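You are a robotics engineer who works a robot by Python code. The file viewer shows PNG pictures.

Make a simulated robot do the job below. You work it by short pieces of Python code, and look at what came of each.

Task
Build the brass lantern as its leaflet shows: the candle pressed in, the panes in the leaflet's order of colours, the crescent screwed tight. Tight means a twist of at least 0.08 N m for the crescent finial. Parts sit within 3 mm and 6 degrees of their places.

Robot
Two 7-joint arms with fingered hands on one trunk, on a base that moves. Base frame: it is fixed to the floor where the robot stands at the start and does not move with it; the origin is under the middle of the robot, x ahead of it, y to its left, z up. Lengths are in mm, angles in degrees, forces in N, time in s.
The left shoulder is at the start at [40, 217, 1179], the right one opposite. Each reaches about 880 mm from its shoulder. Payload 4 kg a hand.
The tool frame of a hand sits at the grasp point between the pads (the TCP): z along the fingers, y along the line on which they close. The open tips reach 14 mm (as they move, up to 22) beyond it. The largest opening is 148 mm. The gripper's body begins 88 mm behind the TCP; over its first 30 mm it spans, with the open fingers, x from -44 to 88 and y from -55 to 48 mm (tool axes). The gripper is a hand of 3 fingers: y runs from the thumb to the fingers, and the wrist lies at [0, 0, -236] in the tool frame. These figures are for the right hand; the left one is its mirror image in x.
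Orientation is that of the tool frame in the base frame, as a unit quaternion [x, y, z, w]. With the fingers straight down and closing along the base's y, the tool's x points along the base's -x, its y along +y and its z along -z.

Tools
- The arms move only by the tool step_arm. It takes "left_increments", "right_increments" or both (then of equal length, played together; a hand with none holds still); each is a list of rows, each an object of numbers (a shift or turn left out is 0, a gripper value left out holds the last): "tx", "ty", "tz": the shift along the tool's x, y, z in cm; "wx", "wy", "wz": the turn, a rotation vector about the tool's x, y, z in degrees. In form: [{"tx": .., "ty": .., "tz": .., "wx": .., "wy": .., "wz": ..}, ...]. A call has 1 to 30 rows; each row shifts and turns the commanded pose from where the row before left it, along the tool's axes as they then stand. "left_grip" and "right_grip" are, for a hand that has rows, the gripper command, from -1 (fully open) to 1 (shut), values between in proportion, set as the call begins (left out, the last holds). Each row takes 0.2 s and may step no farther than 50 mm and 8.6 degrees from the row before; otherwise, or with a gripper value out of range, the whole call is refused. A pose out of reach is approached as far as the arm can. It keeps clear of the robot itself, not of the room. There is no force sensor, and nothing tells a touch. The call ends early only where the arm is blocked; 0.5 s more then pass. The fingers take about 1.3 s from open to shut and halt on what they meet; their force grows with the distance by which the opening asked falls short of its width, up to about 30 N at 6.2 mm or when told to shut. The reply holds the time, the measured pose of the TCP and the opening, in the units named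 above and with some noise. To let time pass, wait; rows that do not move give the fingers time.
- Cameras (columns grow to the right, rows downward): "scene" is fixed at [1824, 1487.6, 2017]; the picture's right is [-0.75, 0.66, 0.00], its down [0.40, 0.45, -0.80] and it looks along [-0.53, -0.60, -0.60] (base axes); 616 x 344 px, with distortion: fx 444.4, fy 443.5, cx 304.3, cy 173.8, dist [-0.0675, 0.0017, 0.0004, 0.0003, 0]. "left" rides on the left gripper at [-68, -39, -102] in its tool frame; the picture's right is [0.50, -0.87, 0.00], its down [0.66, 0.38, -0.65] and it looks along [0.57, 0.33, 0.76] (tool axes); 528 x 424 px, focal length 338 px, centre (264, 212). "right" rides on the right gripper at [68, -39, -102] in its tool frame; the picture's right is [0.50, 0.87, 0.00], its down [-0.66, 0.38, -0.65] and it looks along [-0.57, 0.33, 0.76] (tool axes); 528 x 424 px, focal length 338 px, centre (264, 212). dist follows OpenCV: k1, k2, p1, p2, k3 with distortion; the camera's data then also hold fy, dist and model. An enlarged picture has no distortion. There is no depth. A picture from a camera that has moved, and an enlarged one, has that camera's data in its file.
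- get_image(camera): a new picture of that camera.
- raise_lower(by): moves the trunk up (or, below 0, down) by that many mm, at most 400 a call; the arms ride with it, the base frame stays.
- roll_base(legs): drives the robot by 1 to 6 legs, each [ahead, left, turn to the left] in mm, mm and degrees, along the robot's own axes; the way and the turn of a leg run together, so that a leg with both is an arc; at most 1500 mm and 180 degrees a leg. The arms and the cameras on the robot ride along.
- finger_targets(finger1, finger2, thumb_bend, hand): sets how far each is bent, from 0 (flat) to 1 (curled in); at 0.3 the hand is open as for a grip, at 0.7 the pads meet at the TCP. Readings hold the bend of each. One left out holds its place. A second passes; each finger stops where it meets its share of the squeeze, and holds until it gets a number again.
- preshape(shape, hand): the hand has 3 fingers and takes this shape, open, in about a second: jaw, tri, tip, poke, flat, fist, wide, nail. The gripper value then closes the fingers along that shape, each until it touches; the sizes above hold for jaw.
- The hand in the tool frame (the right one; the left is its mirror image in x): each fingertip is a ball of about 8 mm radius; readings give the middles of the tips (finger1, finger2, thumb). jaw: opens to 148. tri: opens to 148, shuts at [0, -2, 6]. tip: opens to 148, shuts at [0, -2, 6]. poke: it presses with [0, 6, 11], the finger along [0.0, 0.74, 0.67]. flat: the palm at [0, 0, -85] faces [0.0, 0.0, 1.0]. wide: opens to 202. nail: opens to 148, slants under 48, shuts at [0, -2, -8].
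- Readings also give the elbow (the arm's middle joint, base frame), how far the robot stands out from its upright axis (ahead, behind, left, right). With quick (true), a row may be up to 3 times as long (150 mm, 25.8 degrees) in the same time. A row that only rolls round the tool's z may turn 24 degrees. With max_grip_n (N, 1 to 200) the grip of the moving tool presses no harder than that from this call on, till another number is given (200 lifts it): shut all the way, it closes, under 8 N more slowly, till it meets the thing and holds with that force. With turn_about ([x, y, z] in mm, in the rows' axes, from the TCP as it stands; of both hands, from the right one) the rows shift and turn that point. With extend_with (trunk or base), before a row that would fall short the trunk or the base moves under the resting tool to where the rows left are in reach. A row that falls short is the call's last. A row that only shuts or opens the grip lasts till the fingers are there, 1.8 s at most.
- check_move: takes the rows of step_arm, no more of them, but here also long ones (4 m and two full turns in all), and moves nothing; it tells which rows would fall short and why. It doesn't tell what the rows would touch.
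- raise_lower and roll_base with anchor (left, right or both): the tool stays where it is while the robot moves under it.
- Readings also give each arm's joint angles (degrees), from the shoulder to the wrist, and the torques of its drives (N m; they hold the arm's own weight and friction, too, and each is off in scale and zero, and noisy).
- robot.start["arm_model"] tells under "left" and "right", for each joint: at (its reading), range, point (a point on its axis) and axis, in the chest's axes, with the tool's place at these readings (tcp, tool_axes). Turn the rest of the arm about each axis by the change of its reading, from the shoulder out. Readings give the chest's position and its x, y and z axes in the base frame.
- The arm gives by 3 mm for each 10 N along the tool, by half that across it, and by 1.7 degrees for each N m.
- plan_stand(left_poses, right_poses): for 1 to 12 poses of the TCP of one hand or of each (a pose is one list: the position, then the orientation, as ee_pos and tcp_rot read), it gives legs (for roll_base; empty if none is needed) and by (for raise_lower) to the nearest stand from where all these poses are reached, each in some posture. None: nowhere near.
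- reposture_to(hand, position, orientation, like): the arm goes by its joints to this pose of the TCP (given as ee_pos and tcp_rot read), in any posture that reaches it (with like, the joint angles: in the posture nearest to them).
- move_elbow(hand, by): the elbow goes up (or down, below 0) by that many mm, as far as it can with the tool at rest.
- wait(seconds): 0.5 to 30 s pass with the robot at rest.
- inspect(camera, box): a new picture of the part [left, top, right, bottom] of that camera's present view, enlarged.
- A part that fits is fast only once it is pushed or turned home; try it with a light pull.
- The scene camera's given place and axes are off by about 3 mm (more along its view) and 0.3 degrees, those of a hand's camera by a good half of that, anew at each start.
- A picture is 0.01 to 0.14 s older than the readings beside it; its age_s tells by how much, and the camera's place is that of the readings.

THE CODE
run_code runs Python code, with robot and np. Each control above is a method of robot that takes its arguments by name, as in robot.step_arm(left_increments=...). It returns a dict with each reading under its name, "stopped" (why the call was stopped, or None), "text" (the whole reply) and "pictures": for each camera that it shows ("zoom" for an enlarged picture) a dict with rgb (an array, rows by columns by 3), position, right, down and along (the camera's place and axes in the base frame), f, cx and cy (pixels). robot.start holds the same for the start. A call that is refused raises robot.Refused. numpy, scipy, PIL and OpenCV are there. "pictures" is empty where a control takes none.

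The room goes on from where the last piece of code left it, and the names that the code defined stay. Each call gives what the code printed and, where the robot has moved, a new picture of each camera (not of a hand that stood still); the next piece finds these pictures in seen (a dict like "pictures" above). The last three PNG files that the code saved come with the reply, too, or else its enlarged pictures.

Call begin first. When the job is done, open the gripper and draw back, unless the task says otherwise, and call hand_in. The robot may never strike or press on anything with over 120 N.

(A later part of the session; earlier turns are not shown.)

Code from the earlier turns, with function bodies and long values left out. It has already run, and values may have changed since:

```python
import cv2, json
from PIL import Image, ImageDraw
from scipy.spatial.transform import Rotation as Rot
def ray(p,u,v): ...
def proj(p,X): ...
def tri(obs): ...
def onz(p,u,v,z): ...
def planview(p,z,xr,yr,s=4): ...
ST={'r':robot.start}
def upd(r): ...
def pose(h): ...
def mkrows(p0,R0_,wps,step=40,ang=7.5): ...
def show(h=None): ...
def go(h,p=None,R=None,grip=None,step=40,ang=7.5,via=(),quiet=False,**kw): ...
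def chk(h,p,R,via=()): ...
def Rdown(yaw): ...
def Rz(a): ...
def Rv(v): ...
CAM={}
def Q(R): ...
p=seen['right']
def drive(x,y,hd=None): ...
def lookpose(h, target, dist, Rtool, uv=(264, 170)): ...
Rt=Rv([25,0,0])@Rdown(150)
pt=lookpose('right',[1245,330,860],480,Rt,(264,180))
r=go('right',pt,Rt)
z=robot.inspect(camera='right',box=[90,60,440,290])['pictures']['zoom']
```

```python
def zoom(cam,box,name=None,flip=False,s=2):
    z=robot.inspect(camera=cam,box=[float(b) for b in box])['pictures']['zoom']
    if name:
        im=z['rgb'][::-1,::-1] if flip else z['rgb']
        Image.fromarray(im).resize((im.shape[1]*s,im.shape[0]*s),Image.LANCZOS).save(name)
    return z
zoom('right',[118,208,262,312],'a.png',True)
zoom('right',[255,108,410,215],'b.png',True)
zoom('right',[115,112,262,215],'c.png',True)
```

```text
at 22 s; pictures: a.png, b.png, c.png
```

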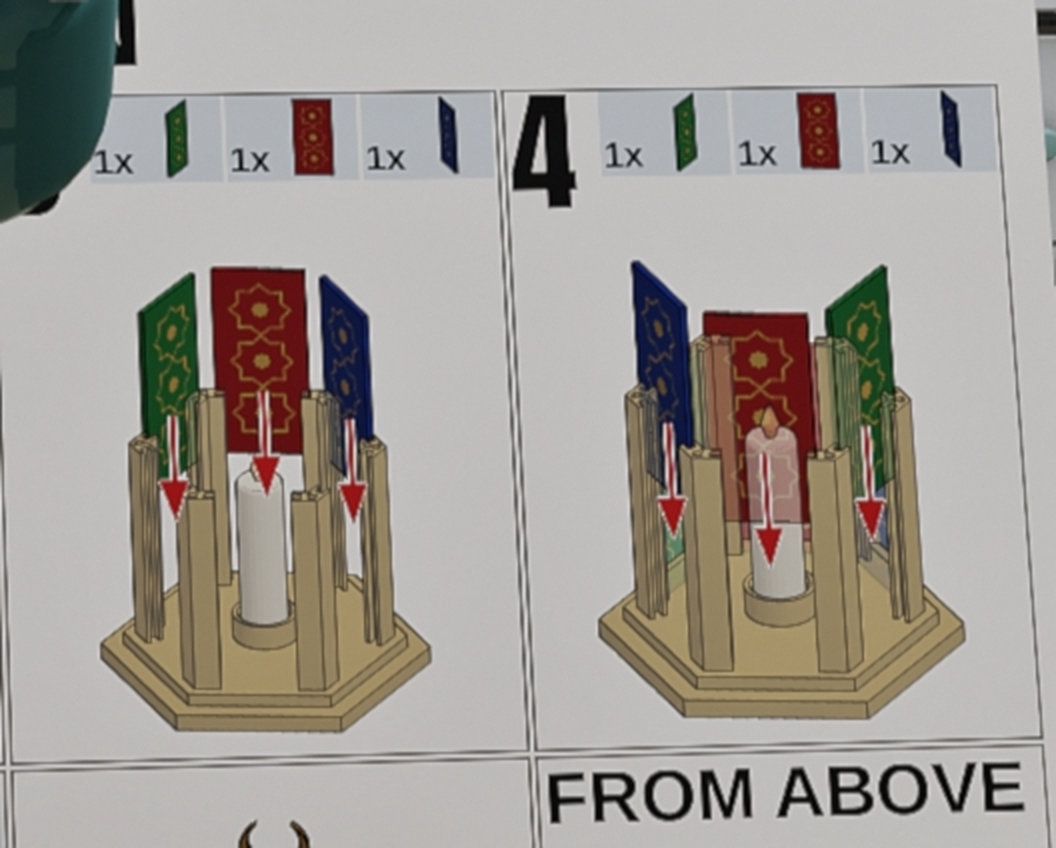

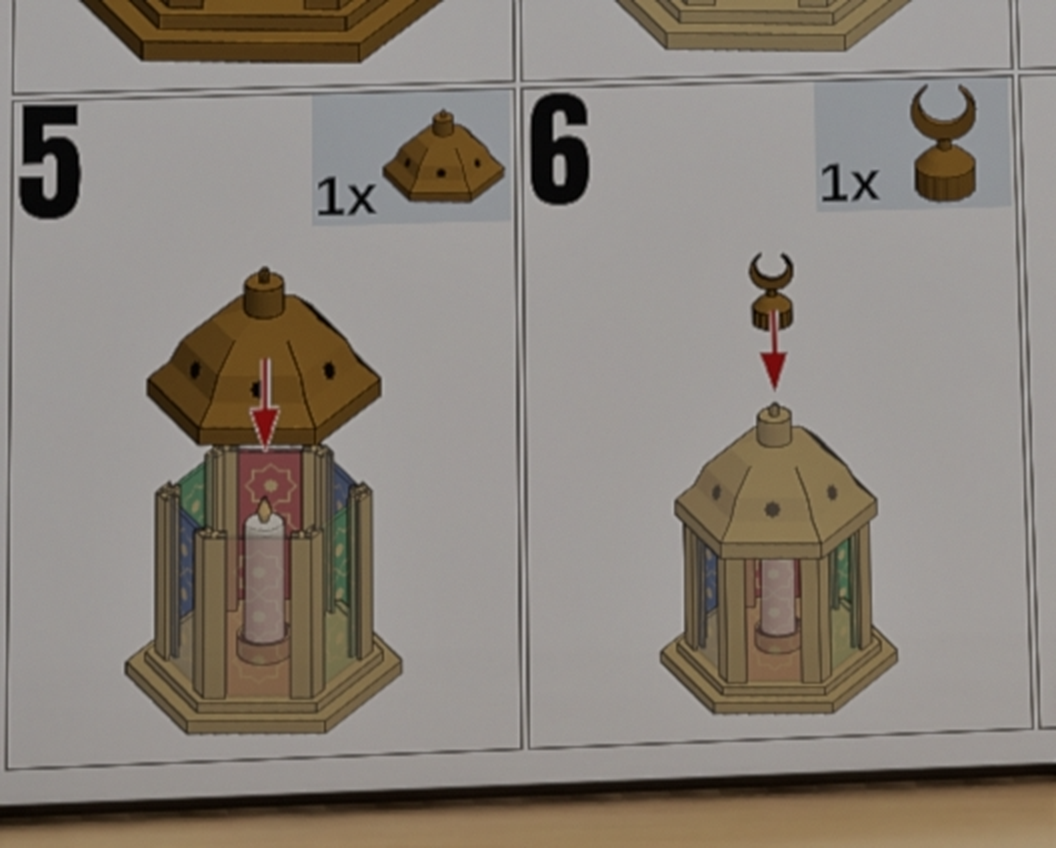

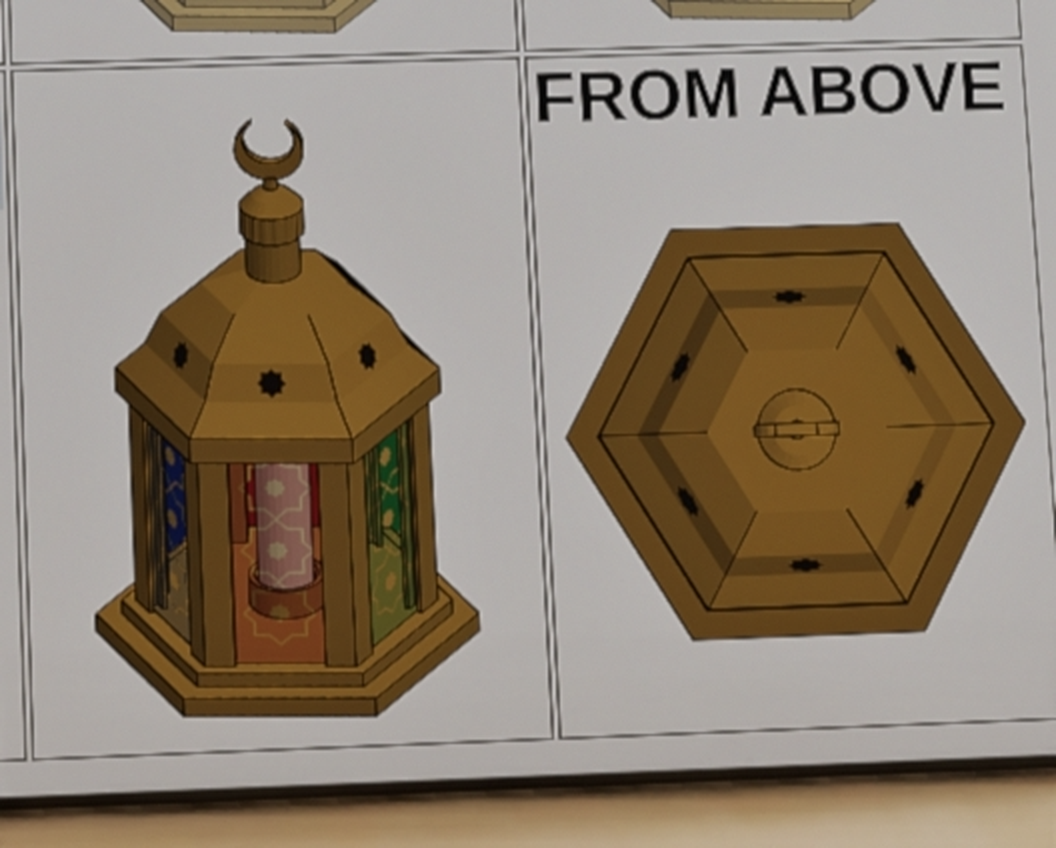

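```python
r=go('right',[1230,-130,1050],Rdown(150))
r=drive(880,-270)
for p in [[903,249,900],[910,455,900],[808,466,900],[732,509,830],[640,470,900],[655,210,900]]:
    for yaw in [90,180,270]:
        print(p,yaw,end=' ');
        p0,R0_=pose('left');rows=mkrows(p0,R0_,[([p[0],p[1],1000],Rdown(yaw)),(p,Rdown(yaw))],100,20)
        print(robot.check_move(left_increments=rows)['text'].split('\n')[0][:200])
```

```text
err [-0.4 -0.5 -3.2] ang [ 0.41 -0.03 -0.16]
right [1229.6 -130.5 1046.8] z [0.0, 0.007, -1.0] y [-0.865, 0.502, 0.003] w 147.5 q [102.5, 28.6, -85.2, 115.8, -114.7, 116.0, 124.7] elbow [1391.7, -356.0, 1256.5]
t 24.6 base [878.4, -359.0, 44.9] chest [880.2, -354.8, 1179.8] stopped None
left [ 915.4  247.7 1119.4] z [0.001, 0.003, -1.0] y [-0.741, 0.672, 0.001] w 148.1 q [94.1, -23.4, 59.2, 113.6, -0.7, 162.6, 104.4] elbow [1079.6, 67.5, 1222.0]
right [1230.4  -43.  1047.9] z [0.002, 0.004, -1.0] y [-0.865, 0.502, -0.0] w 147.5 q [102.7, 28.5, -85.4, 115.7, -114.6, 116.2, 124.5] elbow [1392.0, -268.5, 1256.0]
t 26.5 base [874.3, -272.5, 44.9] chest [879.6, -266.4, 1178.7] stopped None
[903, 249, 900] 90 left hand would fall short: row 4 (row 4: the arm would meet the robot's body; short by 43.0 mm and 0.0 degrees; another posture of the arm reaches the last pose; with extend_with the robot looks for 
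[903, 249, 900] 180 left hand would fall short: row 4 (row 4: the arm would meet the robot's body; short by 40.0 mm and 0.0 degrees; another posture of the arm reaches the last pose; with extend_with the robot looks for 
[903, 249, 900] 270 left hand would fall short: row 4, 5, 6, 7, 8 (row 4: joint 2, 6, 7 at its end (1 is at the shoulder); short by 5.0 mm and 5.0 degrees; another posture of the arm reaches the last pose; with extend_wi
[910, 455, 900] 90 every row is in reach
[910, 455, 900] 180 left hand would fall short: row 3, 4 (row 3: joint 6, 7 at its end (1 is at the shoulder); short by 14.0 mm and 3.0 degrees; another posture of the arm reaches the last pose; with extend_with the robo
[910, 455, 900] 270 left hand would fall short: row 4, 5, 6, 7, 8 (row 4: joint 6, 7 at its end (1 is at the shoulder); short by 31.0 mm and 18.0 degrees; another posture of the arm reaches the last pose; with extend_wit
[808, 466, 900] 90 every row is in reach
[808, 466, 900] 180 left hand would fall short: row 4 (row 4: joint 6, 7 at its end (1 is at the shoulder); short by 17.0 mm and 0.0 degrees; another posture of the arm reaches the last pose; with extend_with the robot l
[808, 466, 900] 270 left hand would fall short: row 4, 5, 6, 7, 8 (row 4: joint 6, 7 at its end (1 is at the shoulder); short by 21.0 mm and 10.0 degrees; another posture of the arm reaches the last pose; with extend_wit
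[732, 509, 830] 90 every row is in reach
[732, 509, 830] 180 left hand would fall short: row 5, 6 (row 5: joint 6, 7 at its end (1 is at the shoulder); short by 64.0 mm and 0.0 degrees; another posture of the arm reaches the last pose; with extend_with the robo
[732, 509, 830] 270 left hand would fall short: row 4, 5, 6, 7, 8, 9 (row 4: joint 6, 7 at its end (1 is at the shoulder); short by 21.0 mm and 8.0 degrees; another posture of the arm reaches the last pose; with extend_w
[640, 470, 900] 90 every row is in reach
[640, 470, 900] 180 every row is in reach
[640, 470, 900] 270 left hand would fall short: row 5, 6, 7, 8 (row 5: joint 6, 7 at its end (1 is at the shoulder); short by 49.0 mm and 18.0 degrees; another posture of the arm reaches the last pose; with extend_with t
[655, 210, 900] 90 every row is in reach
[655, 210, 900] 180 every row is in reach
[655, 210, 900] 270 left hand would fall short: row 7, 8 (row 7: joint 6, 7 at its end (1 is at the shoulder); short by 26.0 mm and 12.0 degrees; another posture of the arm reaches the last pose; with extend_with the rob
at 27 s; pictures: scene, right, left
```

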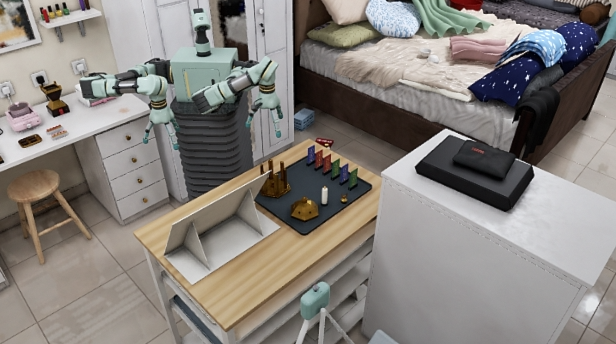

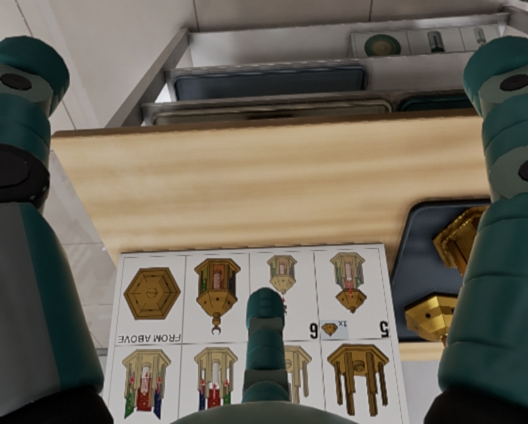

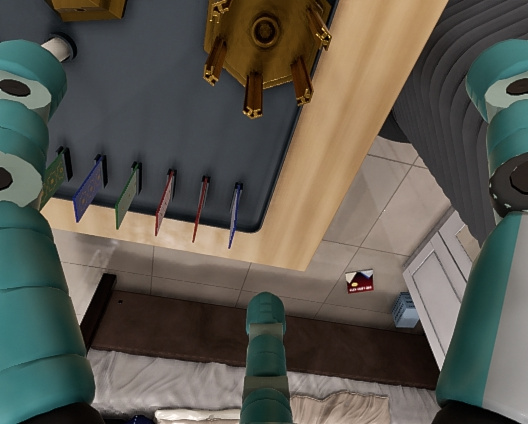

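```python
AM=robot.start['arm_model']
def fk(h,q,chest=None):
    m=AM[h];R=np.eye(3);t=np.zeros(3);pts=[]
    for i in range(7):
        a=np.array(m['axis'][i]);a/=np.linalg.norm(a);pt=np.array(m['point'][i])
        pts.append(R@pt+t)
        Ri=Rot.from_rotvec(a*np.radians(q[i]-m['at'][i])).as_matrix()
        t=t+R@(pt-Ri@pt);R=R@Ri
    p=R@np.array(m['tcp'])+t;Rt=R@np.array(m['tool_axes']).T
    if chest is None:chest=(np.array(ST['r']['chest position']),np.array(ST['r']['chest axes']).T)
    cp,cR=chest
    if abs(cR[1,0]-np.sin(np.radians(ST['r']['robot x, y, heading'][2])))>0.2:pass
    return cp+cR@p,cR@Rt,np.array([cp+cR@x for x in pts])
for h in ['left','right']:
    p,R,pts=fk(h,ST['r'][h+'_joint angles']);print(p,pose(h)[0],np.degrees(Rot.from_matrix(R@pose(h)[1].T).as_rotvec()),pts[3],ST['r'][h+'_elbow'])
from scipy.optimize import least_squares
def ik(h,p,R,q0,chest=None,w=0.02):
    lo,hi=np.array(AM[h]['range']).T
    def f(q):
        pp,RR,pts=fk(h,q,chest)
        return np.r_[pp-p,4*np.degrees(Rot.from_matrix(RR@R.T).as_rotvec()),w*(q-q0)[:6]]
    s=least_squares(f,np.clip(q0,lo+1,hi-1),bounds=(lo,hi))
    return s.x,np.linalg.norm(s.fun[:6]),fk(h,s.x,chest)[2][3]
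q0=np.array([103,25,-85,98,-116,118,0.])
for p in [[903,249,900],[910,455,870],[808,466,870],[732,509,810],[640,470,880],[655,210,880]]:
    for yaw in [0,90,180,270]:
        print(p,yaw,*ik('left',np.array(p),Rdown(yaw),q0))
```

```text
[ 912.57  243.55 1122.06] [ 915.4  247.7 1119.4] [ 0.14 -0.13  0.18] [1080.81   67.51 1219.99] [1079.6, 67.5, 1222.0]
[1227.26  -46.49 1050.05] [1230.4  -43.  1047.9] [ 0.27 -0.18  0.11] [1394.1  -269.35 1255.  ] [1392.0, -268.5, 1256.0]
[903, 249, 900] 0 [  86.36   69.8   -94.64  121.74 -126.41  100.86  156.06] 0.008168907467064217 [ 625.56  254.09 1168.61]
[903, 249, 900] 90 [  86.36   69.78  -94.64  121.75 -126.41  100.87 -113.92] 0.00816677862381128 [ 625.67  254.13 1168.61]
[903, 249, 900] 180 [  86.36   69.77  -94.63  121.72 -126.41  100.87  -23.94] 0.008162257455258094 [ 625.73  254.15 1168.6 ]
[903, 249, 900] 270 [  86.36   69.79  -94.63  121.72 -126.4   100.86   66.04] 0.008164384367964003 [ 625.63  254.11 1168.61]
[910, 455, 870] 0 [  81.44   57.09  -90.1    66.8  -121.12   97.83  114.93] 0.004499549789125247 [ 702.95  272.05 1147.43]
[910, 455, 870] 90 [  81.44   57.09  -90.1    66.81 -121.13   97.83 -155.05] 0.00449685873400288 [ 702.99  272.06 1147.43]
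[910, 455, 870] 180 [  81.44   57.07  -90.1    66.77 -121.13   97.84  -65.08] 0.004501244335658776 [ 703.13  272.07 1147.42]
[910, 455, 870] 270 [  81.44   57.07  -90.1    66.75 -121.12   97.84   24.9 ] 0.004504038507679903 [ 703.09  272.07 1147.42]
[808, 466, 870] 0 [  81.11   68.69  -91.57   70.01 -118.35   95.43  107.47] 0.00523377716844543 [ 631.16  255.4  1155.19]
[808, 466, 870] 90 [  81.11   68.69  -91.57   70.03 -118.36   95.43 -162.51] 0.005232377764080137 [ 631.18  255.4  1155.19]
[808, 466, 870] 180 [  81.11   68.67  -91.57   69.99 -118.36   95.44  -72.53] 0.0052283528360808065 [ 631.32  255.45 1155.17]
[808, 466, 870] 270 [  81.11   68.67  -91.57   69.97 -118.35   95.44   17.44] 0.0052297124561739095 [ 631.3   255.44 1155.17]
[732, 509, 810] 0 [  70.26   65.81  -87.17   47.42 -110.95   87.36   90.17] 0.009938360056429542 [ 643.14  255.47 1122.42]
[732, 509, 810] 90 [  88.52   65.9  -122.3    53.01  -90.29   73.34 -172.  ] 8.333176499466706 [ 644.98  260.27 1160.32]
[732, 509, 810] 180 [  70.26   65.78  -87.16   47.4  -110.96   87.37  -89.83] 0.009943624338123135 [ 643.28  255.51 1122.39]
[732, 509, 810] 270 [  70.26   65.78  -87.15   47.36 -110.96   87.38    0.13] 0.009959794427128637 [ 643.32  255.52 1122.37]
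[640, 470, 880] 0 [  84.18   83.87  -97.03   65.82 -113.11   93.42   88.48] 0.006806311412447613 [ 545.43  212.82 1170.22]
[640, 470, 880] 90 [ 125.5    82.46 -147.     71.15 -104.24   82.84 -172.  ] 13.284076121810944 [ 544.76  212.01 1197.58]
[640, 470, 880] 180 [  84.18   83.85  -97.03   65.82 -113.12   93.43  -91.51] 0.006801264042693357 [ 545.53  212.88 1170.21]
[640, 470, 880] 270 [  84.17   83.84  -97.02   65.79 -113.11   93.43   -1.54] 0.0068022067576403115 [ 545.55  212.9  1170.2 ]
[655, 210, 880] 0 [  91.38  114.2  -105.67  133.02 -129.16   95.73  125.83] 0.013845060710594206 [ 421.03   67.08 1169.61]
[655, 210, 880] 90 [  91.37  114.19 -105.67  133.04 -129.16   95.73 -144.14] 0.013847418318564208 [ 421.06   67.14 1169.62]
[655, 210, 880] 180 [  91.37  114.17 -105.67  133.02 -129.16   95.73  -54.14] 0.013841743919084267 [ 421.12   67.27 1169.63]
[655, 210, 880] 270 [  91.38  114.18 -105.67  133.   -129.15   95.73   35.83] 0.0138397648857159 [ 421.09   67.21 1169.62]
at 27 s; pictures: none, as the robot has not moved
```

```python
q,e,el=ik('left',np.array([860,300,1120.]),Rdown(200),np.array([105,60,-95,115,-126,110,0.]));print(q,e,el)
try:
    r=upd(robot.reposture_to(hand='left',position=[860,300,1120],orientation=Q(Rdown(200)),like=q.tolist()));print(r['text'])
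except robot.Refused as e:print(e)
```

```text
[ 123.4    70.56  -98.99  105.92 -125.92  139.1   -40.97] 0.005387556696750713 [ 605.61  236.81 1259.21]
it found no way there; nothing moved
at 27 s; pictures: scene
```

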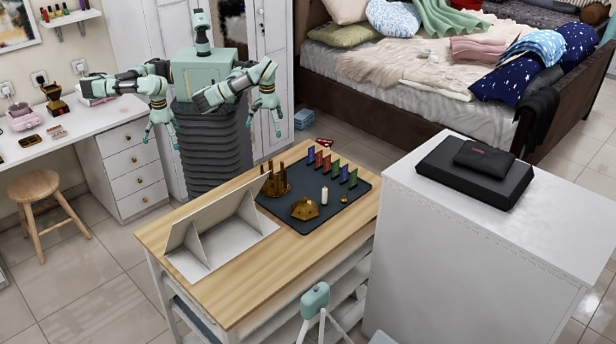

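```python
qa=np.array(ST['r']['left_joint angles'])
for s in np.linspace(0,1,11):
    qq=qa+(q-qa)*s;p,R,pts=fk('left',qq);print(qq.round(0),p.round(0),R[:,2].round(2),pts[3].round(0),pts[5].round(0))
```

```text
[ 94. -23.  59. 114.  -1. 163. 104.] [ 913.  244. 1122.] [ 0.    0.01 -1.  ] [1081.   68. 1220.] [ 912.  242. 1358.]
[ 97. -14.  43. 113. -13. 160.  90.] [ 821.  226. 1205.] [-0.21  0.06 -0.98] [1051.  112. 1246.] [ 871.  212. 1435.]
[100.  -5.  28. 112. -26. 158.  75.] [ 758.  168. 1275.] [-0.38  0.01 -0.93] [1014.  150. 1270.] [ 847.  167. 1493.]
[103.   5.  12. 111. -38. 156.  61.] [ 735.   90. 1323.] [-0.46 -0.13 -0.88] [ 972.  182. 1290.] [ 843.  121. 1530.]
[106.  14.  -4. 111. -51. 153.  46.] [ 757.   18. 1347.] [-0.42 -0.29 -0.86] [ 926.  208. 1306.] [ 857.   87. 1548.]
[109.  24. -20. 110. -63. 151.  32.] [ 811.  -23. 1347.] [-0.3  -0.41 -0.86] [ 876.  227. 1316.] [ 881.   75. 1550.]
[112.  33. -36. 109. -76. 149.  17.] [ 878.  -17. 1329.] [-0.12 -0.45 -0.89] [ 823.  242. 1320.] [ 907.   88. 1538.]
[115.  42. -52. 108. -88. 146.   3.] [ 932.   35. 1295.] [ 0.04 -0.38 -0.92] [ 769.  250. 1317.] [ 923.  125. 1513.]
[ 118.   52.  -67.  107. -101.  144.  -12.] [ 952.  121. 1249.] [ 0.12 -0.25 -0.96] [ 713.  252. 1306.] [ 923.  180. 1475.]
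[ 120.   61.  -83.  107. -113.  141.  -26.] [ 927.  217. 1190.] [ 0.11 -0.11 -0.99] [ 658.  248. 1286.] [ 902.  242. 1423.]
[ 123.   71.  -99.  106. -126.  139.  -41.] [ 860.  300. 1120.] [-0. -0. -1.] [ 606.  237. 1259.] [ 860.  300. 1356.]
at 27 s; pictures: none, as the robot has not moved
```

```python
for s in [0.33,0.67,1.0]:
    qq=qa+(q-qa)*s;p,R,pts=fk('left',qq)
    try:
        r=upd(robot.reposture_to(hand='left',position=p.tolist(),orientation=Q(R),like=qq.tolist()));show('left')
    except robot.Refused as e:print(e);break
```

```text
left [ 736.8   66.4 1331.8] z [-0.455, -0.18, -0.872] y [-0.825, 0.455, 0.336] w 148.1 q [104.6, 8.2, 6.0, 111.7, -41.2, 153.4, 56.2] elbow [953.9, 192.8, 1299.1]
t 29.4 base [874.3, -272.6, 44.9] chest [879.4, -266.6, 1178.8] stopped None
left [ 918.3   13.9 1306.6] z [-0.008, -0.412, -0.911] y [-0.994, -0.093, 0.05] w 148.1 q [117.7, 41.5, -52.2, 109.3, -79.1, 141.3, 8.1] elbow [765.2, 244.9, 1329.9]
t 32.6 base [874.3, -272.6, 44.9] chest [878.5, -265.5, 1180.8] stopped None
left [ 857.8  301.2 1120.3] z [0.003, -0.007, -1.0] y [-0.939, -0.343, -0.0] w 148.1 q [123.0, 71.0, -97.1, 106.8, -126.9, 141.3, -41.6] elbow [601.9, 237.6, 1256.8]
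t 35.1 base [874.3, -272.6, 44.9] chest [877.6, -264.9, 1179.8] stopped None
at 35 s; pictures: scene, left
```

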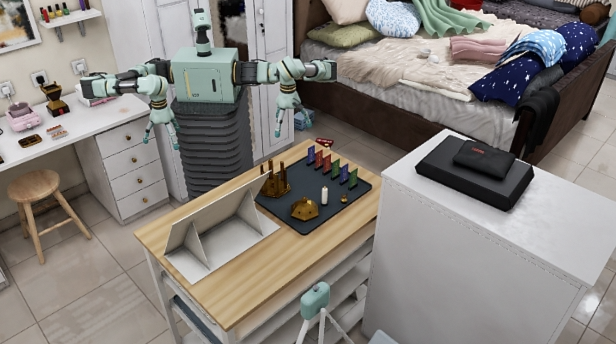

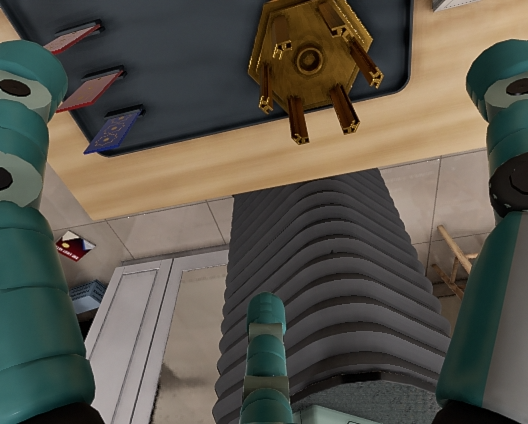

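```python
V={}
def zoomat(cam,X,half,name=None,flip=False,base=None,s=2):
    # enlarged picture about the world point X; half = half-height in mm at that point
    if base is None:base=robot.get_image(camera=cam)['pictures'][cam]
    u,v=proj(base,X);dist=(np.array(X)-base['position'])@base['along']
    hh=half*base['f']/dist;H,W=base['rgb'].shape[:2];hw=hh*W/H
    hh=min(hh,H/2);hw=min(hw,W/2)
    u=np.clip(u,hw,W-hw);v=np.clip(v,hh,H-hh)
    return zoom(cam,[u-hw,v-hh,u+hw,v+hh],name,flip,s)
Rt=Rdown(200);pt=lookpose('left',[903,249,850],250,Rt,(264,130));print(pt)
r=go('left',pt,Rt)
for i in range(6):
    c=robot.get_image(camera='left');print(c.keys() if i==0 else '',c['pictures']['left']['position'],(c['pictures']['left']['along']*100))
V['L1']=zoomat('left',[903,249,850],80,'a.png')
```

```text
[909.38 285.39 969.27]
err [1.02 1.01 0.23] ang [0.16 0.03 0.11]
left [910.4 286.4 969.5] z [-0.0, 0.003, -1.0] y [-0.939, -0.344, -0.0] w 148.1 q [96.7, 69.0, -93.5, 115.1, -123.4, 111.6, -15.2] elbow [627.0, 256.5, 1201.0]
t 36.7 base [874.3, -272.6, 44.9] chest [879.1, -263.7, 1182.0] stopped None
dict_keys(['stopped', 'text', 'taken', 'pictures']) [ 922.8  364.7 1073.2] [-11.36 -64.22 -75.81]
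 [ 922.8  364.7 1073.2] [-11.36 -64.22 -75.81]
 [ 922.8  364.7 1073.2] [-11.36 -64.22 -75.81]
 [ 922.8  364.7 1073.2] [-11.36 -64.22 -75.81]
 [ 922.8  364.7 1073.2] [-11.36 -64.22 -75.81]
 [ 922.8  364.7 1073.2] [-11.36 -64.22 -75.81]
at 37 s; pictures: scene, left, a.png
```

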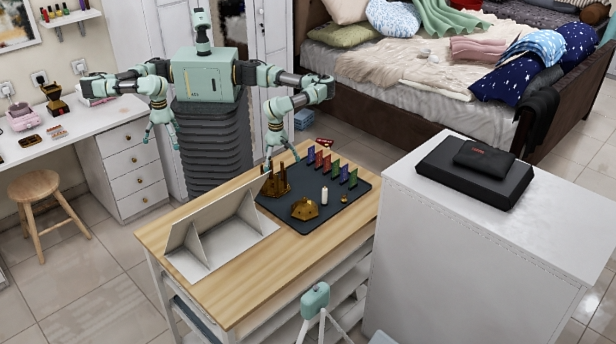

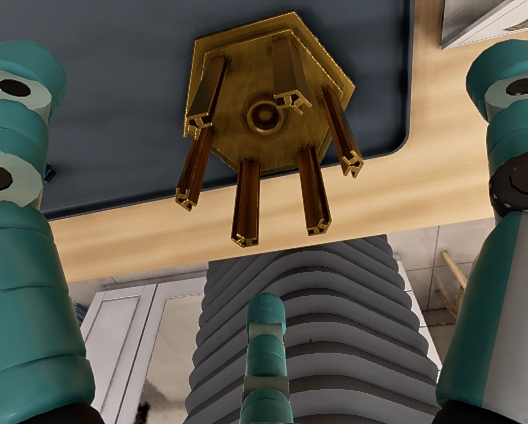

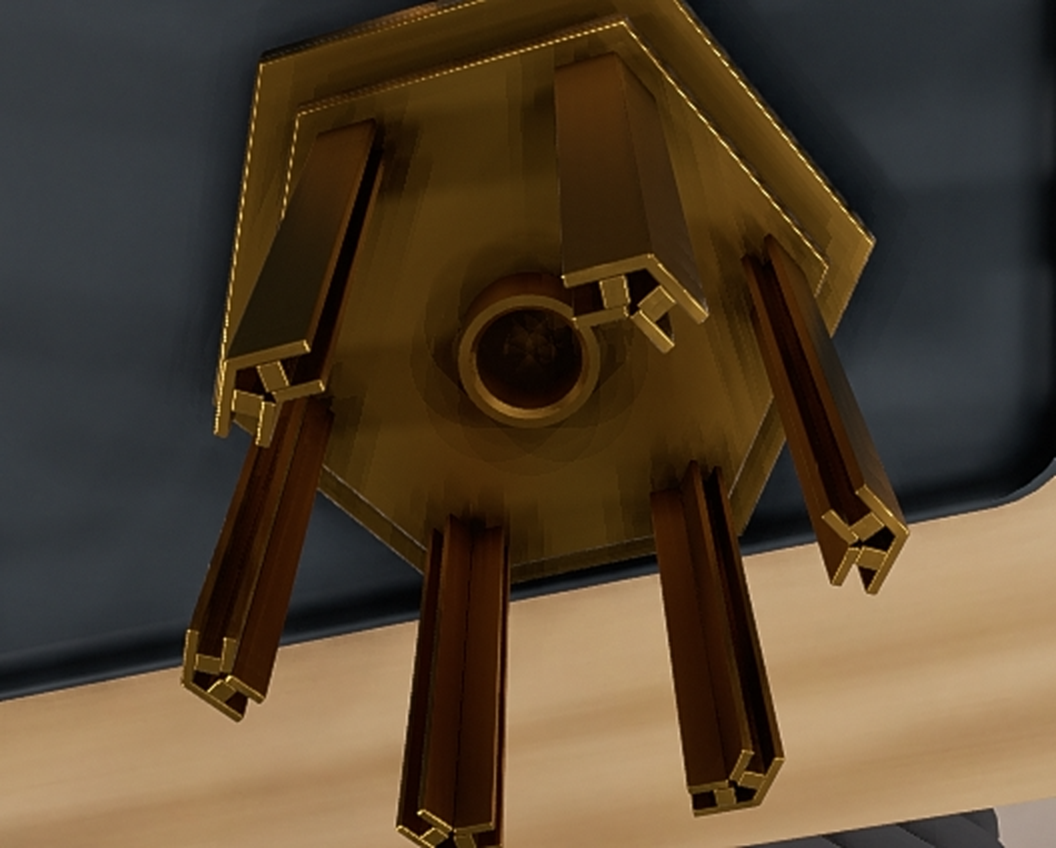

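```python
for i in range(5):
    r=upd(robot.wait(seconds=0.5));c=robot.get_image(camera='left');print(r['left_ee_pos'],r['left_tcp_rot'],c['pictures']['left']['position'],(c['pictures']['left']['along']*100))
V['L1']=zoomat('left',[903,249,850],90,'a.png')
Rt=Rdown(290);pt=lookpose('left',[903,249,850],250,Rt,(264,130));print(pt)
r=go('left',pt,Rt)
V['L2']=zoomat('left',[903,249,850],90,'b.png')
Rt=Rdown(20);pt=lookpose('left',[903,249,850],270,Rt,(264,130));print(pt)
r=go('left',pt,Rt)
V['L3']=zoomat('left',[903,249,850],90,'c.png')
```

```text
[910.4, 285.9, 969.7] [0.82, -0.573, -0.001, -0.001] [ 922.4  363.8 1071.9] [-11.44 -64.22 -75.79]
[909.7, 285.7, 971.1] [0.82, -0.573, 0.0, -0.001] [ 922.2  363.8 1071.9] [-11.44 -64.24 -75.78]
[909.8, 285.8, 971.2] [0.82, -0.573, -0.001, -0.001] [ 922.2  363.8 1072. ] [-11.43 -64.23 -75.79]
[909.8, 285.8, 971.2] [0.82, -0.573, -0.001, -0.001] [ 922.2  363.8 1072. ] [-11.44 -64.23 -75.79]
[909.8, 285.7, 971.2] [0.82, -0.573, -0.001, -0.001] [ 922.2  363.8 1072. ] [-11.44 -64.23 -75.78]
[866.61 255.38 969.27]
err [-0.21 -0.38 -1.97] ang [0.11 0.02 0.04]
left [866.4 255.  967.3] z [-0.0, 0.002, -1.0] y [0.343, -0.939, -0.002] w 148.1 q [85.9, 76.3, -80.5, 125.2, -126.9, 116.8, 74.7] elbow [585.6, 238.9, 1181.3]
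t 42.2 base [874.3, -272.6, 44.9] chest [878.6, -264.0, 1182.0] stopped None
[895.02 203.61 987.06]
err [1.48 0.59 1.54] ang [-0.25  0.04 -0.21]
left [896.5 204.2 988.6] z [-0.001, -0.004, -1.0] y [0.941, 0.339, -0.002] w 148.1 q [83.8, 69.4, -70.6, 132.1, -127.4, 126.8, 173.0] elbow [627.0, 256.9, 1165.4]
t 45.2 base [874.3, -272.6, 44.9] chest [877.8, -264.2, 1172.3] stopped None
at 45 s; pictures: scene, left, a.png, b.png, c.png
```

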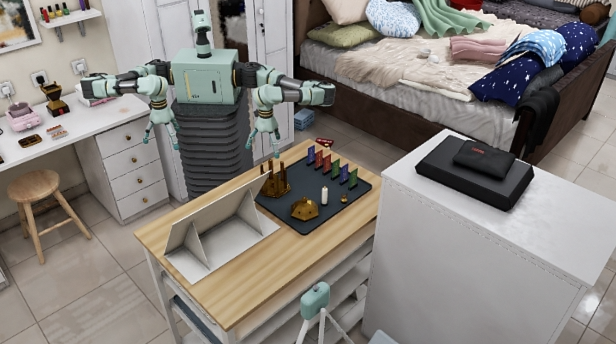

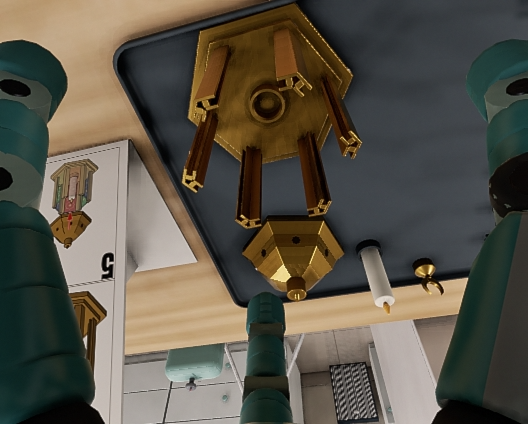

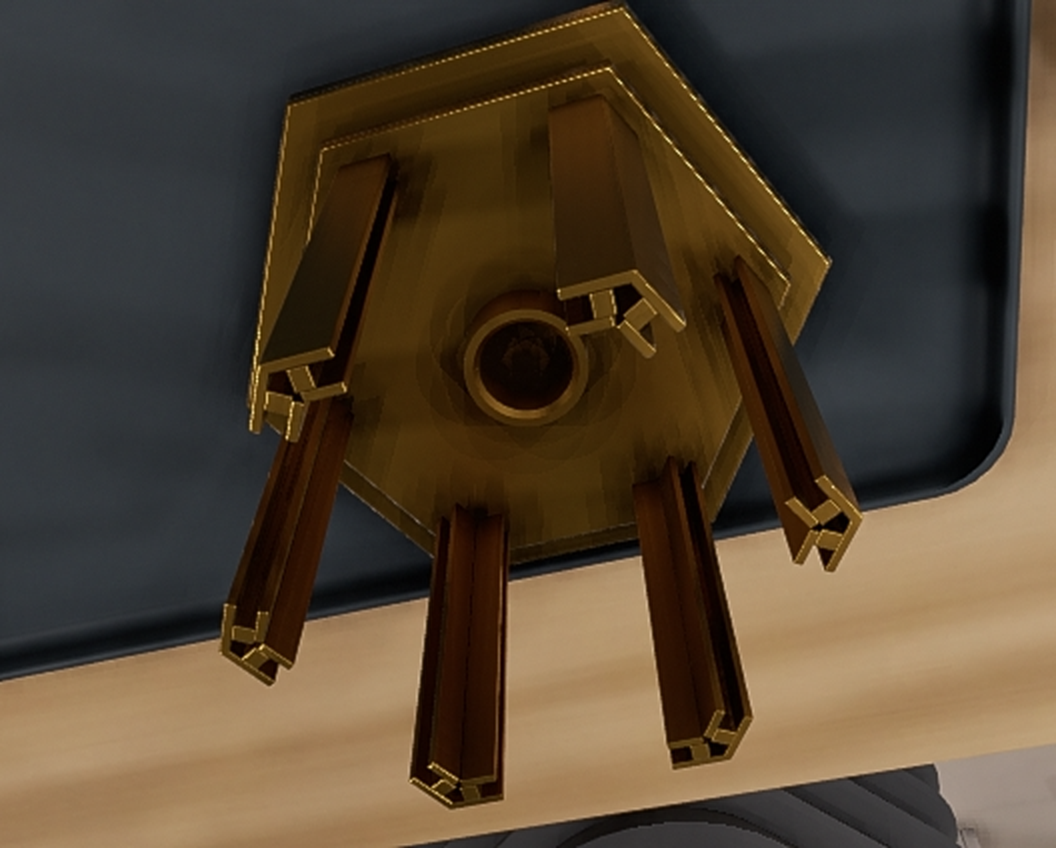

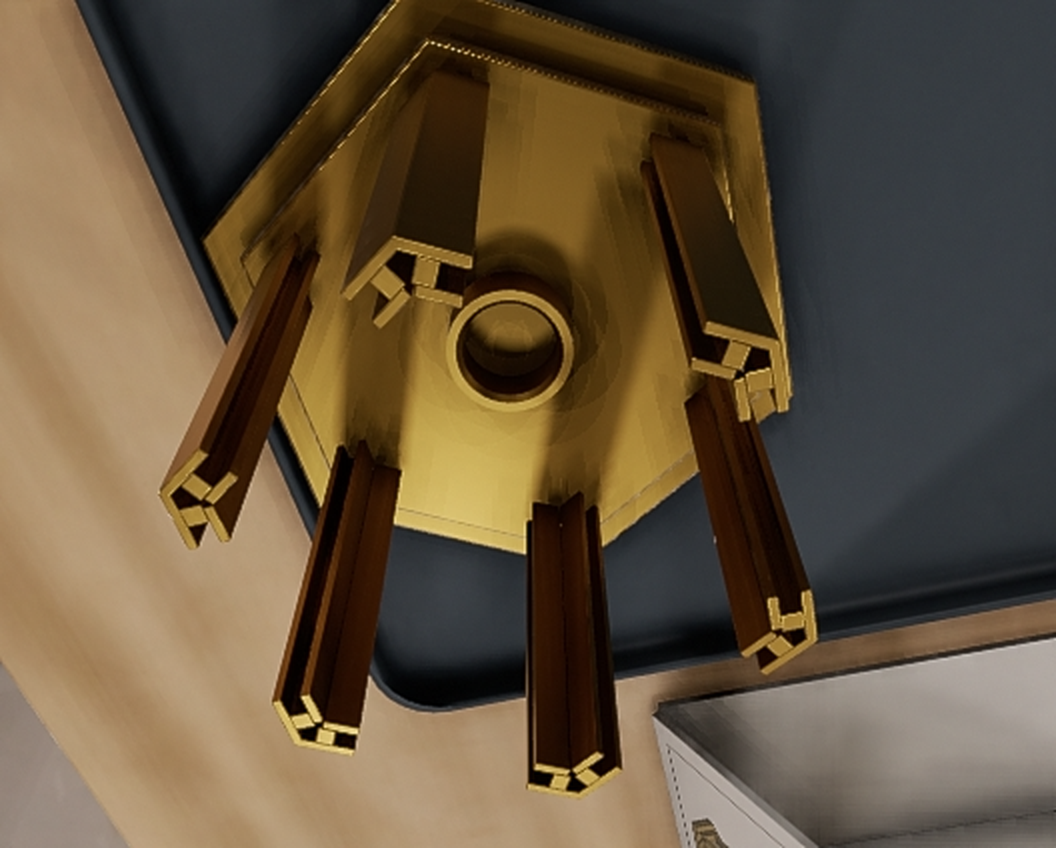

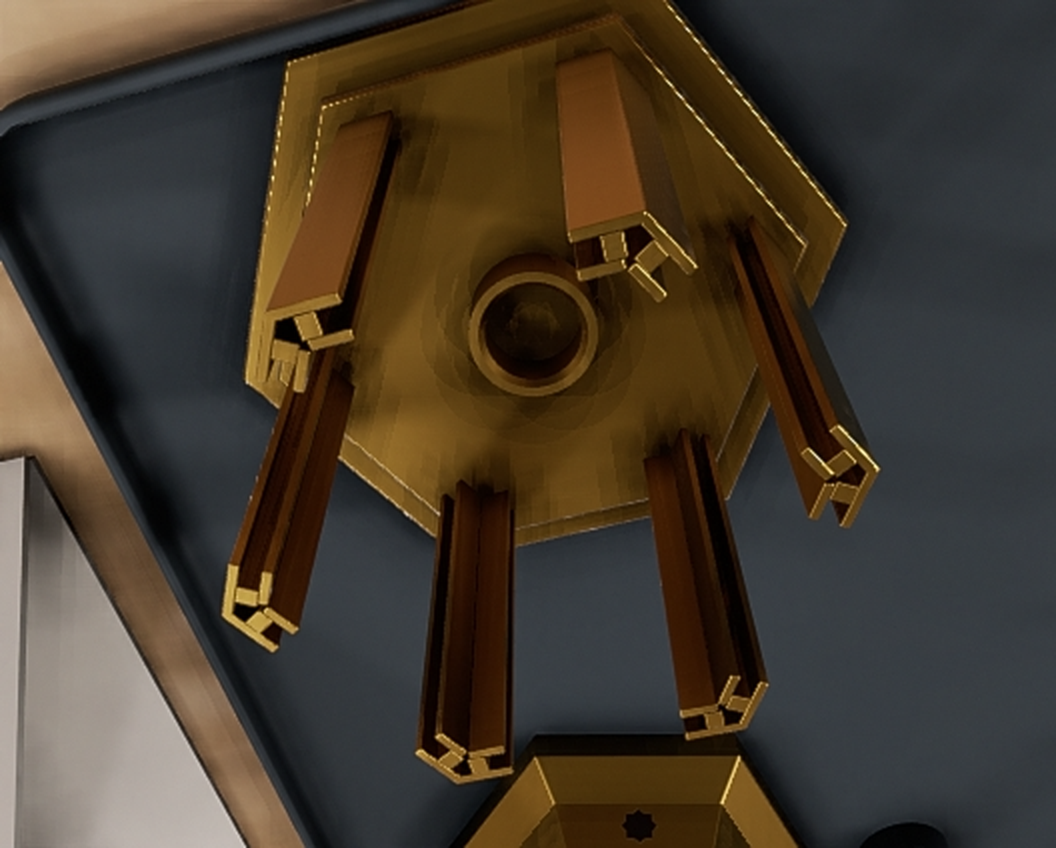

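```python
for k in V:V[k]['cam']='left'
DEL={'left':np.zeros(6),'right':np.zeros(6),'scene':np.zeros(6)}
def cor(p,d=None):
    # picture with corrected camera pose
    if d is None:d=DEL[p['cam']]
    R=np.stack([p['right'],p['down'],p['along']],1)
    U,_,Vt=np.linalg.svd(R);R=U@Vt
    q=dict(p);q['position']=p['position']+R@d[:3];R=R@Rv(d[3:])
    q['right'],q['down'],q['along']=R.T
    return q
apex={'L1':[(637,270),(861,515),(737,758),(454,808),(220,651),(258,367)],
'L2':[(394,236),(777,340),(817,642),(579,797),(297,744),(160,491)],
'L3':[(645,211),(879,468),(746,729),(462,783),(222,614),(268,312)]}
sock={'L1':(526,367),'L2':(511,350),'L3':(533,334)}
print('socket',tri([(V[k],u/2,v/2) for k,(u,v) in sock.items()]))
for k in apex:
    for u,v in apex[k]:
        X=onz(V[k],u/2,v/2,885);d=X-[903,249,0];print(k,X,np.degrees(np.arctan2(d[1],d[0])).round(1))
```

```text
socket (array([901.63, 245.12, 813.89]), array([0.31, 0.37, 0.65]))
L1 [928.21 291.3  885.  ] 59.2
L1 [964.99 237.62 885.  ] -10.4
L1 [938.53 177.27 885.  ] -63.6
L1 [872.11 172.16 885.  ] -111.9
L1 [833.97 226.8  885.  ] -162.2
L1 [861.89 285.78 885.  ] 138.2
L2 [848.74 236.58 885.  ] -167.1
L2 [876.95 296.27 885.  ] 118.9
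L2 [944.3  302.37 885.  ] 52.3
L2 [981.23 247.22 885.  ] -1.3
L2 [953.29 187.6  885.  ] -50.7
L2 [886.45 182.1  885.  ] -103.9
L3 [874.86 197.65 885.  ] -118.7
L3 [837.25 251.69 885.  ] 177.7
L3 [865.53 311.97 885.  ] 120.8
L3 [930.43 316.94 885.  ] 68.0
L3 [968.72 261.97 885.  ] 11.2
L3 [940.04 202.97 885.  ] -51.2
at 45 s; pictures: none, as the robot has not moved
```

```python
idx={'L1':[1,0,5,4,3,2],'L2':[3,2,1,0,5,4],'L3':[4,3,2,1,0,5]}
def hexpts(x,r=None,z=None):
    a=np.radians(x[3]+60*np.arange(6));r=x[4] if r is None else r
    return np.stack([x[0]+r*np.cos(a),x[1]+r*np.sin(a),np.full(6,x[2] if z is None else z)],1)
def res(x):
    P=hexpts(x);o=[]
    for k in apex:
        o.append((proj(cor(V[k],x[5:11]),P[idx[k]])*2-np.array(apex[k])).ravel())
    return np.r_[np.concatenate(o),x[5:8]/1.5,x[8:11]/0.15]
s=least_squares(res,np.r_[903,246,905,3,58,np.zeros(6)]);print(s.x,s.fun.round(1))
LX=s.x[:5].copy();DEL['left']=s.x[5:11].copy()
def rect(p,o,ex,ey,w,h,s):
    # picture of the plane through o; ex to the right, ey up; w,h in mm; s px/mm
    a=(np.arange(int(w*s))+0.5)/s-w/2;b=h/2-(np.arange(int(h*s))+0.5)/s
    A,B=np.meshgrid(a,b);P=np.array(o,float)+A[...,None]*np.array(ex,float)+B[...,None]*np.array(ey,float)
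    uv=proj(p,P).astype(np.float32)
    return cv2.remap(p['rgb'],uv[...,0]-0.5,uv[...,1]-0.5,cv2.INTER_CUBIC)
ex=Rz(LX[3])[:,0];ey=Rz(LX[3])[:,1]
ims=[rect(cor(V[k]),LX[:3],ex,ey,130,130,7) for k in apex]
Image.fromarray(np.mean(ims,0).astype(np.uint8)).save('a.png')
```

```text
[901.65 244.67 899.75   4.62  60.9    1.12  -1.9   -1.53   0.11  -0.4   -0.07] [-1.9  1.2  4.3  4.2 -4.   3.1 -1.5  3.   1.1  3.5  0.7  0.3  1.5 -1.8  3.6 -1.1  0.6 -4.3  3.1 -1.4  0.9 -3.4  2.3 -1.5 -2.6 -0.3 -2.2  0.3 -0.7 -2.3 -3.5
 -1.   1.4  1.2 -3.5  0.4  0.7 -1.3 -1.   0.7 -2.7 -0.4]
at 45 s; pictures: a.png
```

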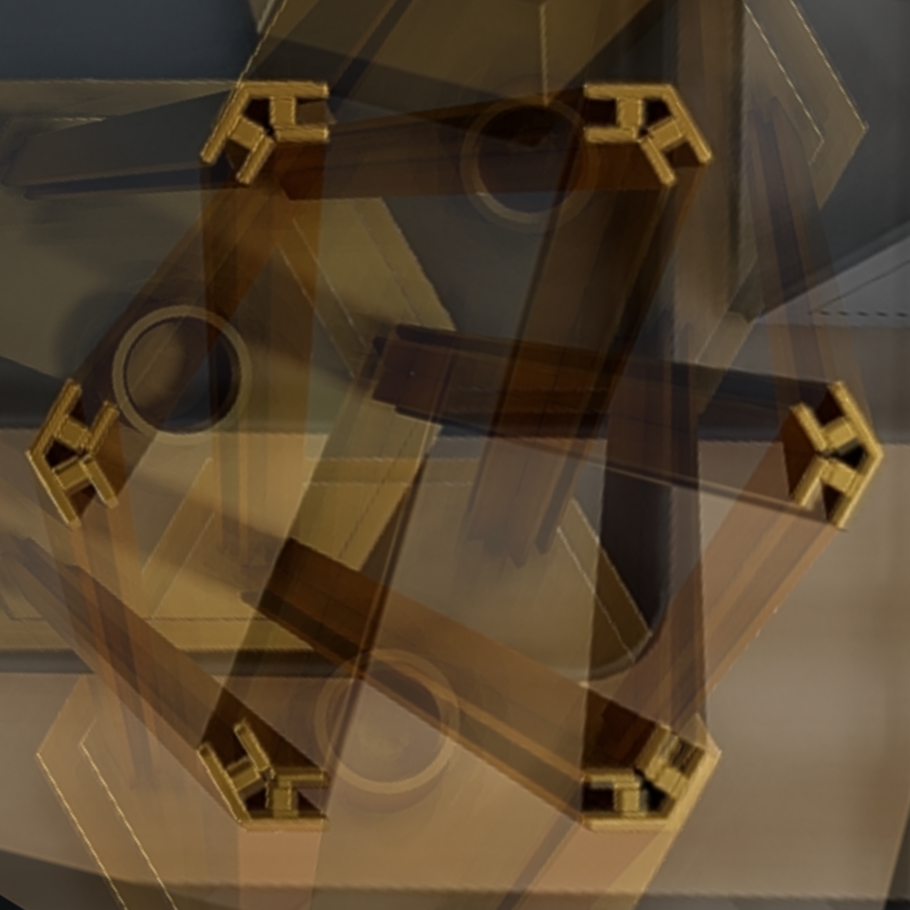

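```python
def res(x,w=0.05):
    P=hexpts(x);o=[]
    for k in apex:
        o.append((proj(cor(V[k],x[5:11]),P[idx[k]])*2-np.array(apex[k])).ravel())
    return np.r_[np.concatenate(o),w*x[5:8]/1.5,w*x[8:11]/0.15]
s=least_squares(res,np.r_[903,246,905,3,58,np.zeros(6)]);print(s.x,s.fun.round(1))
# each view by itself
for k in apex:
    f=lambda x:(proj(V[k],hexpts(np.r_[x,60.9])[idx[k]])*2-np.array(apex[k])).ravel()
    s=least_squares(f,[903,246,905,3]);print(k,s.x,s.fun.round(1),V[k]['position'],V[k]['f'],V[k]['cx'],V[k]['cy'])
```

```text
[901.43 244.94 904.43  -4.26  62.02  20.06   3.07  -7.96   0.2   -6.17   6.69] [-1.6 -1.3  4.6  2.1 -3.8  1.6 -1.4  1.7  1.1  1.8  0.8 -2.1 -0.4  0.6  0.8  0.9 -1.7 -3.1  1.4 -0.2 -0.4 -2.1  1.1  0.2 -0.4 -0.4 -0.2  0.5  0.9 -1.7 -2.2
 -0.3  2.7  1.7 -1.7  0.4  0.7  0.1 -0.3  0.1 -2.1  2.2]
L1 [901.62 241.92 899.39   4.9 ] [-2.1 -1.   3.4  0.4 -4.1 -0.8 -0.8  0.4  1.9  2.2  1.2 -0.8] [ 922.2  363.8 1072. ] 575.0 260.6 345.4
L2 [904.51 244.19 900.56   4.72] [-0.2  0.6  2.3  1.1 -1.3 -2.9  1.   0.2 -1.6 -0.9 -0.6  1.3] [ 789.3  267.9 1070.6] 570.6 262.1 346.6
L3 [901.3  247.39 900.49   4.64] [ 1.4 -0.3  0.2  0.6  0.3 -2.2 -3.  -0.5  1.9  1.9 -1.3  0.3] [ 882.4  127.5 1090.9] 619.4 260.8 361.3
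at 45 s; pictures: none, as the robot has not moved
```

```python
LOG=[]
def snap(h,X,half,key=None,name=None,flip=False,wait=0.7):
    if wait:
        r=upd(robot.wait(seconds=wait))
    b=robot.get_image(camera=h)['pictures'][h];b['cam']=h
    if wait and h!='scene':LOG.append((h,pose(h),b['position'],np.stack([b['right'],b['down'],b['along']],1)))
    z=zoomat(h,X,half,name,flip,base=b);z['cam']=h;z['full']=b
    if key:V[key]=z
    return z
def tilt(h,yaw,t):
    # fingers down, then tilted by t about the camera's right axis (t>0: camera looks more level)
    R=Rdown(yaw);ax=R@CAM[h][1][:,0]
    return Rv(-t*ax)@R
for h in ['left','right']:print(tilt(h,0,20)@CAM[h][1][:,2])
LC=np.array([902,245,900.])
Rt=tilt('right',175,25);pt=lookpose('right',LC,370,Rt,(264,170));print(pt);chk('right',pt,Rt)
Rt2=tilt('left',290,-25);pt2=lookpose('left',LC,240,Rt2,(264,150));print(pt2);chk('left',pt2,Rt2)
```

```text
[ 0.44  0.76 -0.49]
[ 0.44 -0.76 -0.49]
[ 987.04   63.68 1033.24]
every row is in reach
right fingertips at the last pose, as now bent (base frame): [[938.0, 1.0, 1010.0], [955.0, 132.0, 1062.0], [1067.0, 61.0, 1010.0]]
[ 905.7   244.25 1012.82]
every row is in reach
left fingertips at the last pose, as now bent (base frame): [[853.0, 181.0, 1024.0], [975.0, 232.0, 972.0], [878.0, 321.0, 1024.0]]
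at 45 s; pictures: scene
```

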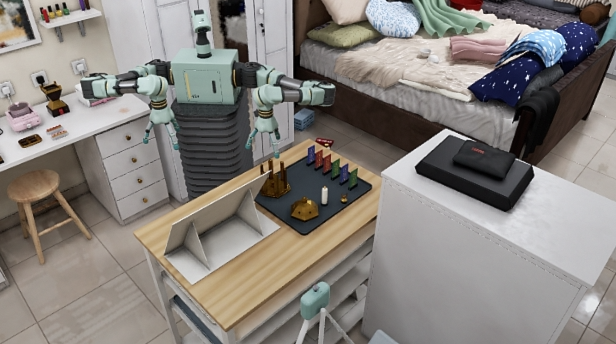

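```python
r=go('left',pt2,Rt2,via=[([900,220,1020],Rdown(340))])
snap('left',LC,72,'L4','a.png')
Rt3=tilt('left',260,20);p3=lookpose('left',LC,260,Rt3,(264,170));print(p3)
r=go('left',p3,Rt3)
snap('left',LC,72,'L5','b.png')
Rt3=tilt('left',170,0);p3=lookpose('left',LC,175,Rt3,(264,170));print(p3)
r=go('left',p3,Rt3)
snap('left',LC,72,'L6','c.png')
```

```text
err [ 0.2  -0.45 -1.32] ang [ 0.14  0.24 -0.07]
left [ 905.9  243.8 1011.5] z [-0.42, 0.077, -0.904] y [0.294, -0.931, -0.215] w 148.1 q [109.4, 52.2, -105.8, 115.5, -132.1, 141.5, 71.4] elbow [724.5, 268.6, 1248.2]
t 48.5 base [874.3, -272.6, 44.9] chest [879.0, -264.0, 1173.7] stopped None
[824.1  310.44 983.35]
err [-2.   -0.54  0.15] ang [-0.37  0.05  0.04]
left [822.1 309.9 983.5] z [0.261, -0.226, -0.938] y [-0.196, -0.964, 0.178] w 148.1 q [100.4, 87.1, -94.5, 104.3, -103.2, 106.3, 19.2] elbow [528.1, 202.4, 1179.5]
t 51.3 base [874.3, -272.6, 44.9] chest [877.1, -265.0, 1173.2] stopped None
[914.74 260.29 942.43]
err [1.66 1.91 0.67] ang [ 0.07 -0.09 -0.23]
left [916.4 262.2 943.1] z [0.002, 0.001, -1.0] y [-0.984, 0.178, -0.001] w 148.1 q [99.6, 67.9, -101.2, 119.9, -121.0, 104.0, -36.4] elbow [638.7, 259.8, 1197.2]
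t 55.0 base [874.3, -272.6, 44.9] chest [879.6, -266.7, 1175.0] stopped None
at 56 s; pictures: scene, left, a.png, b.png, c.png
```

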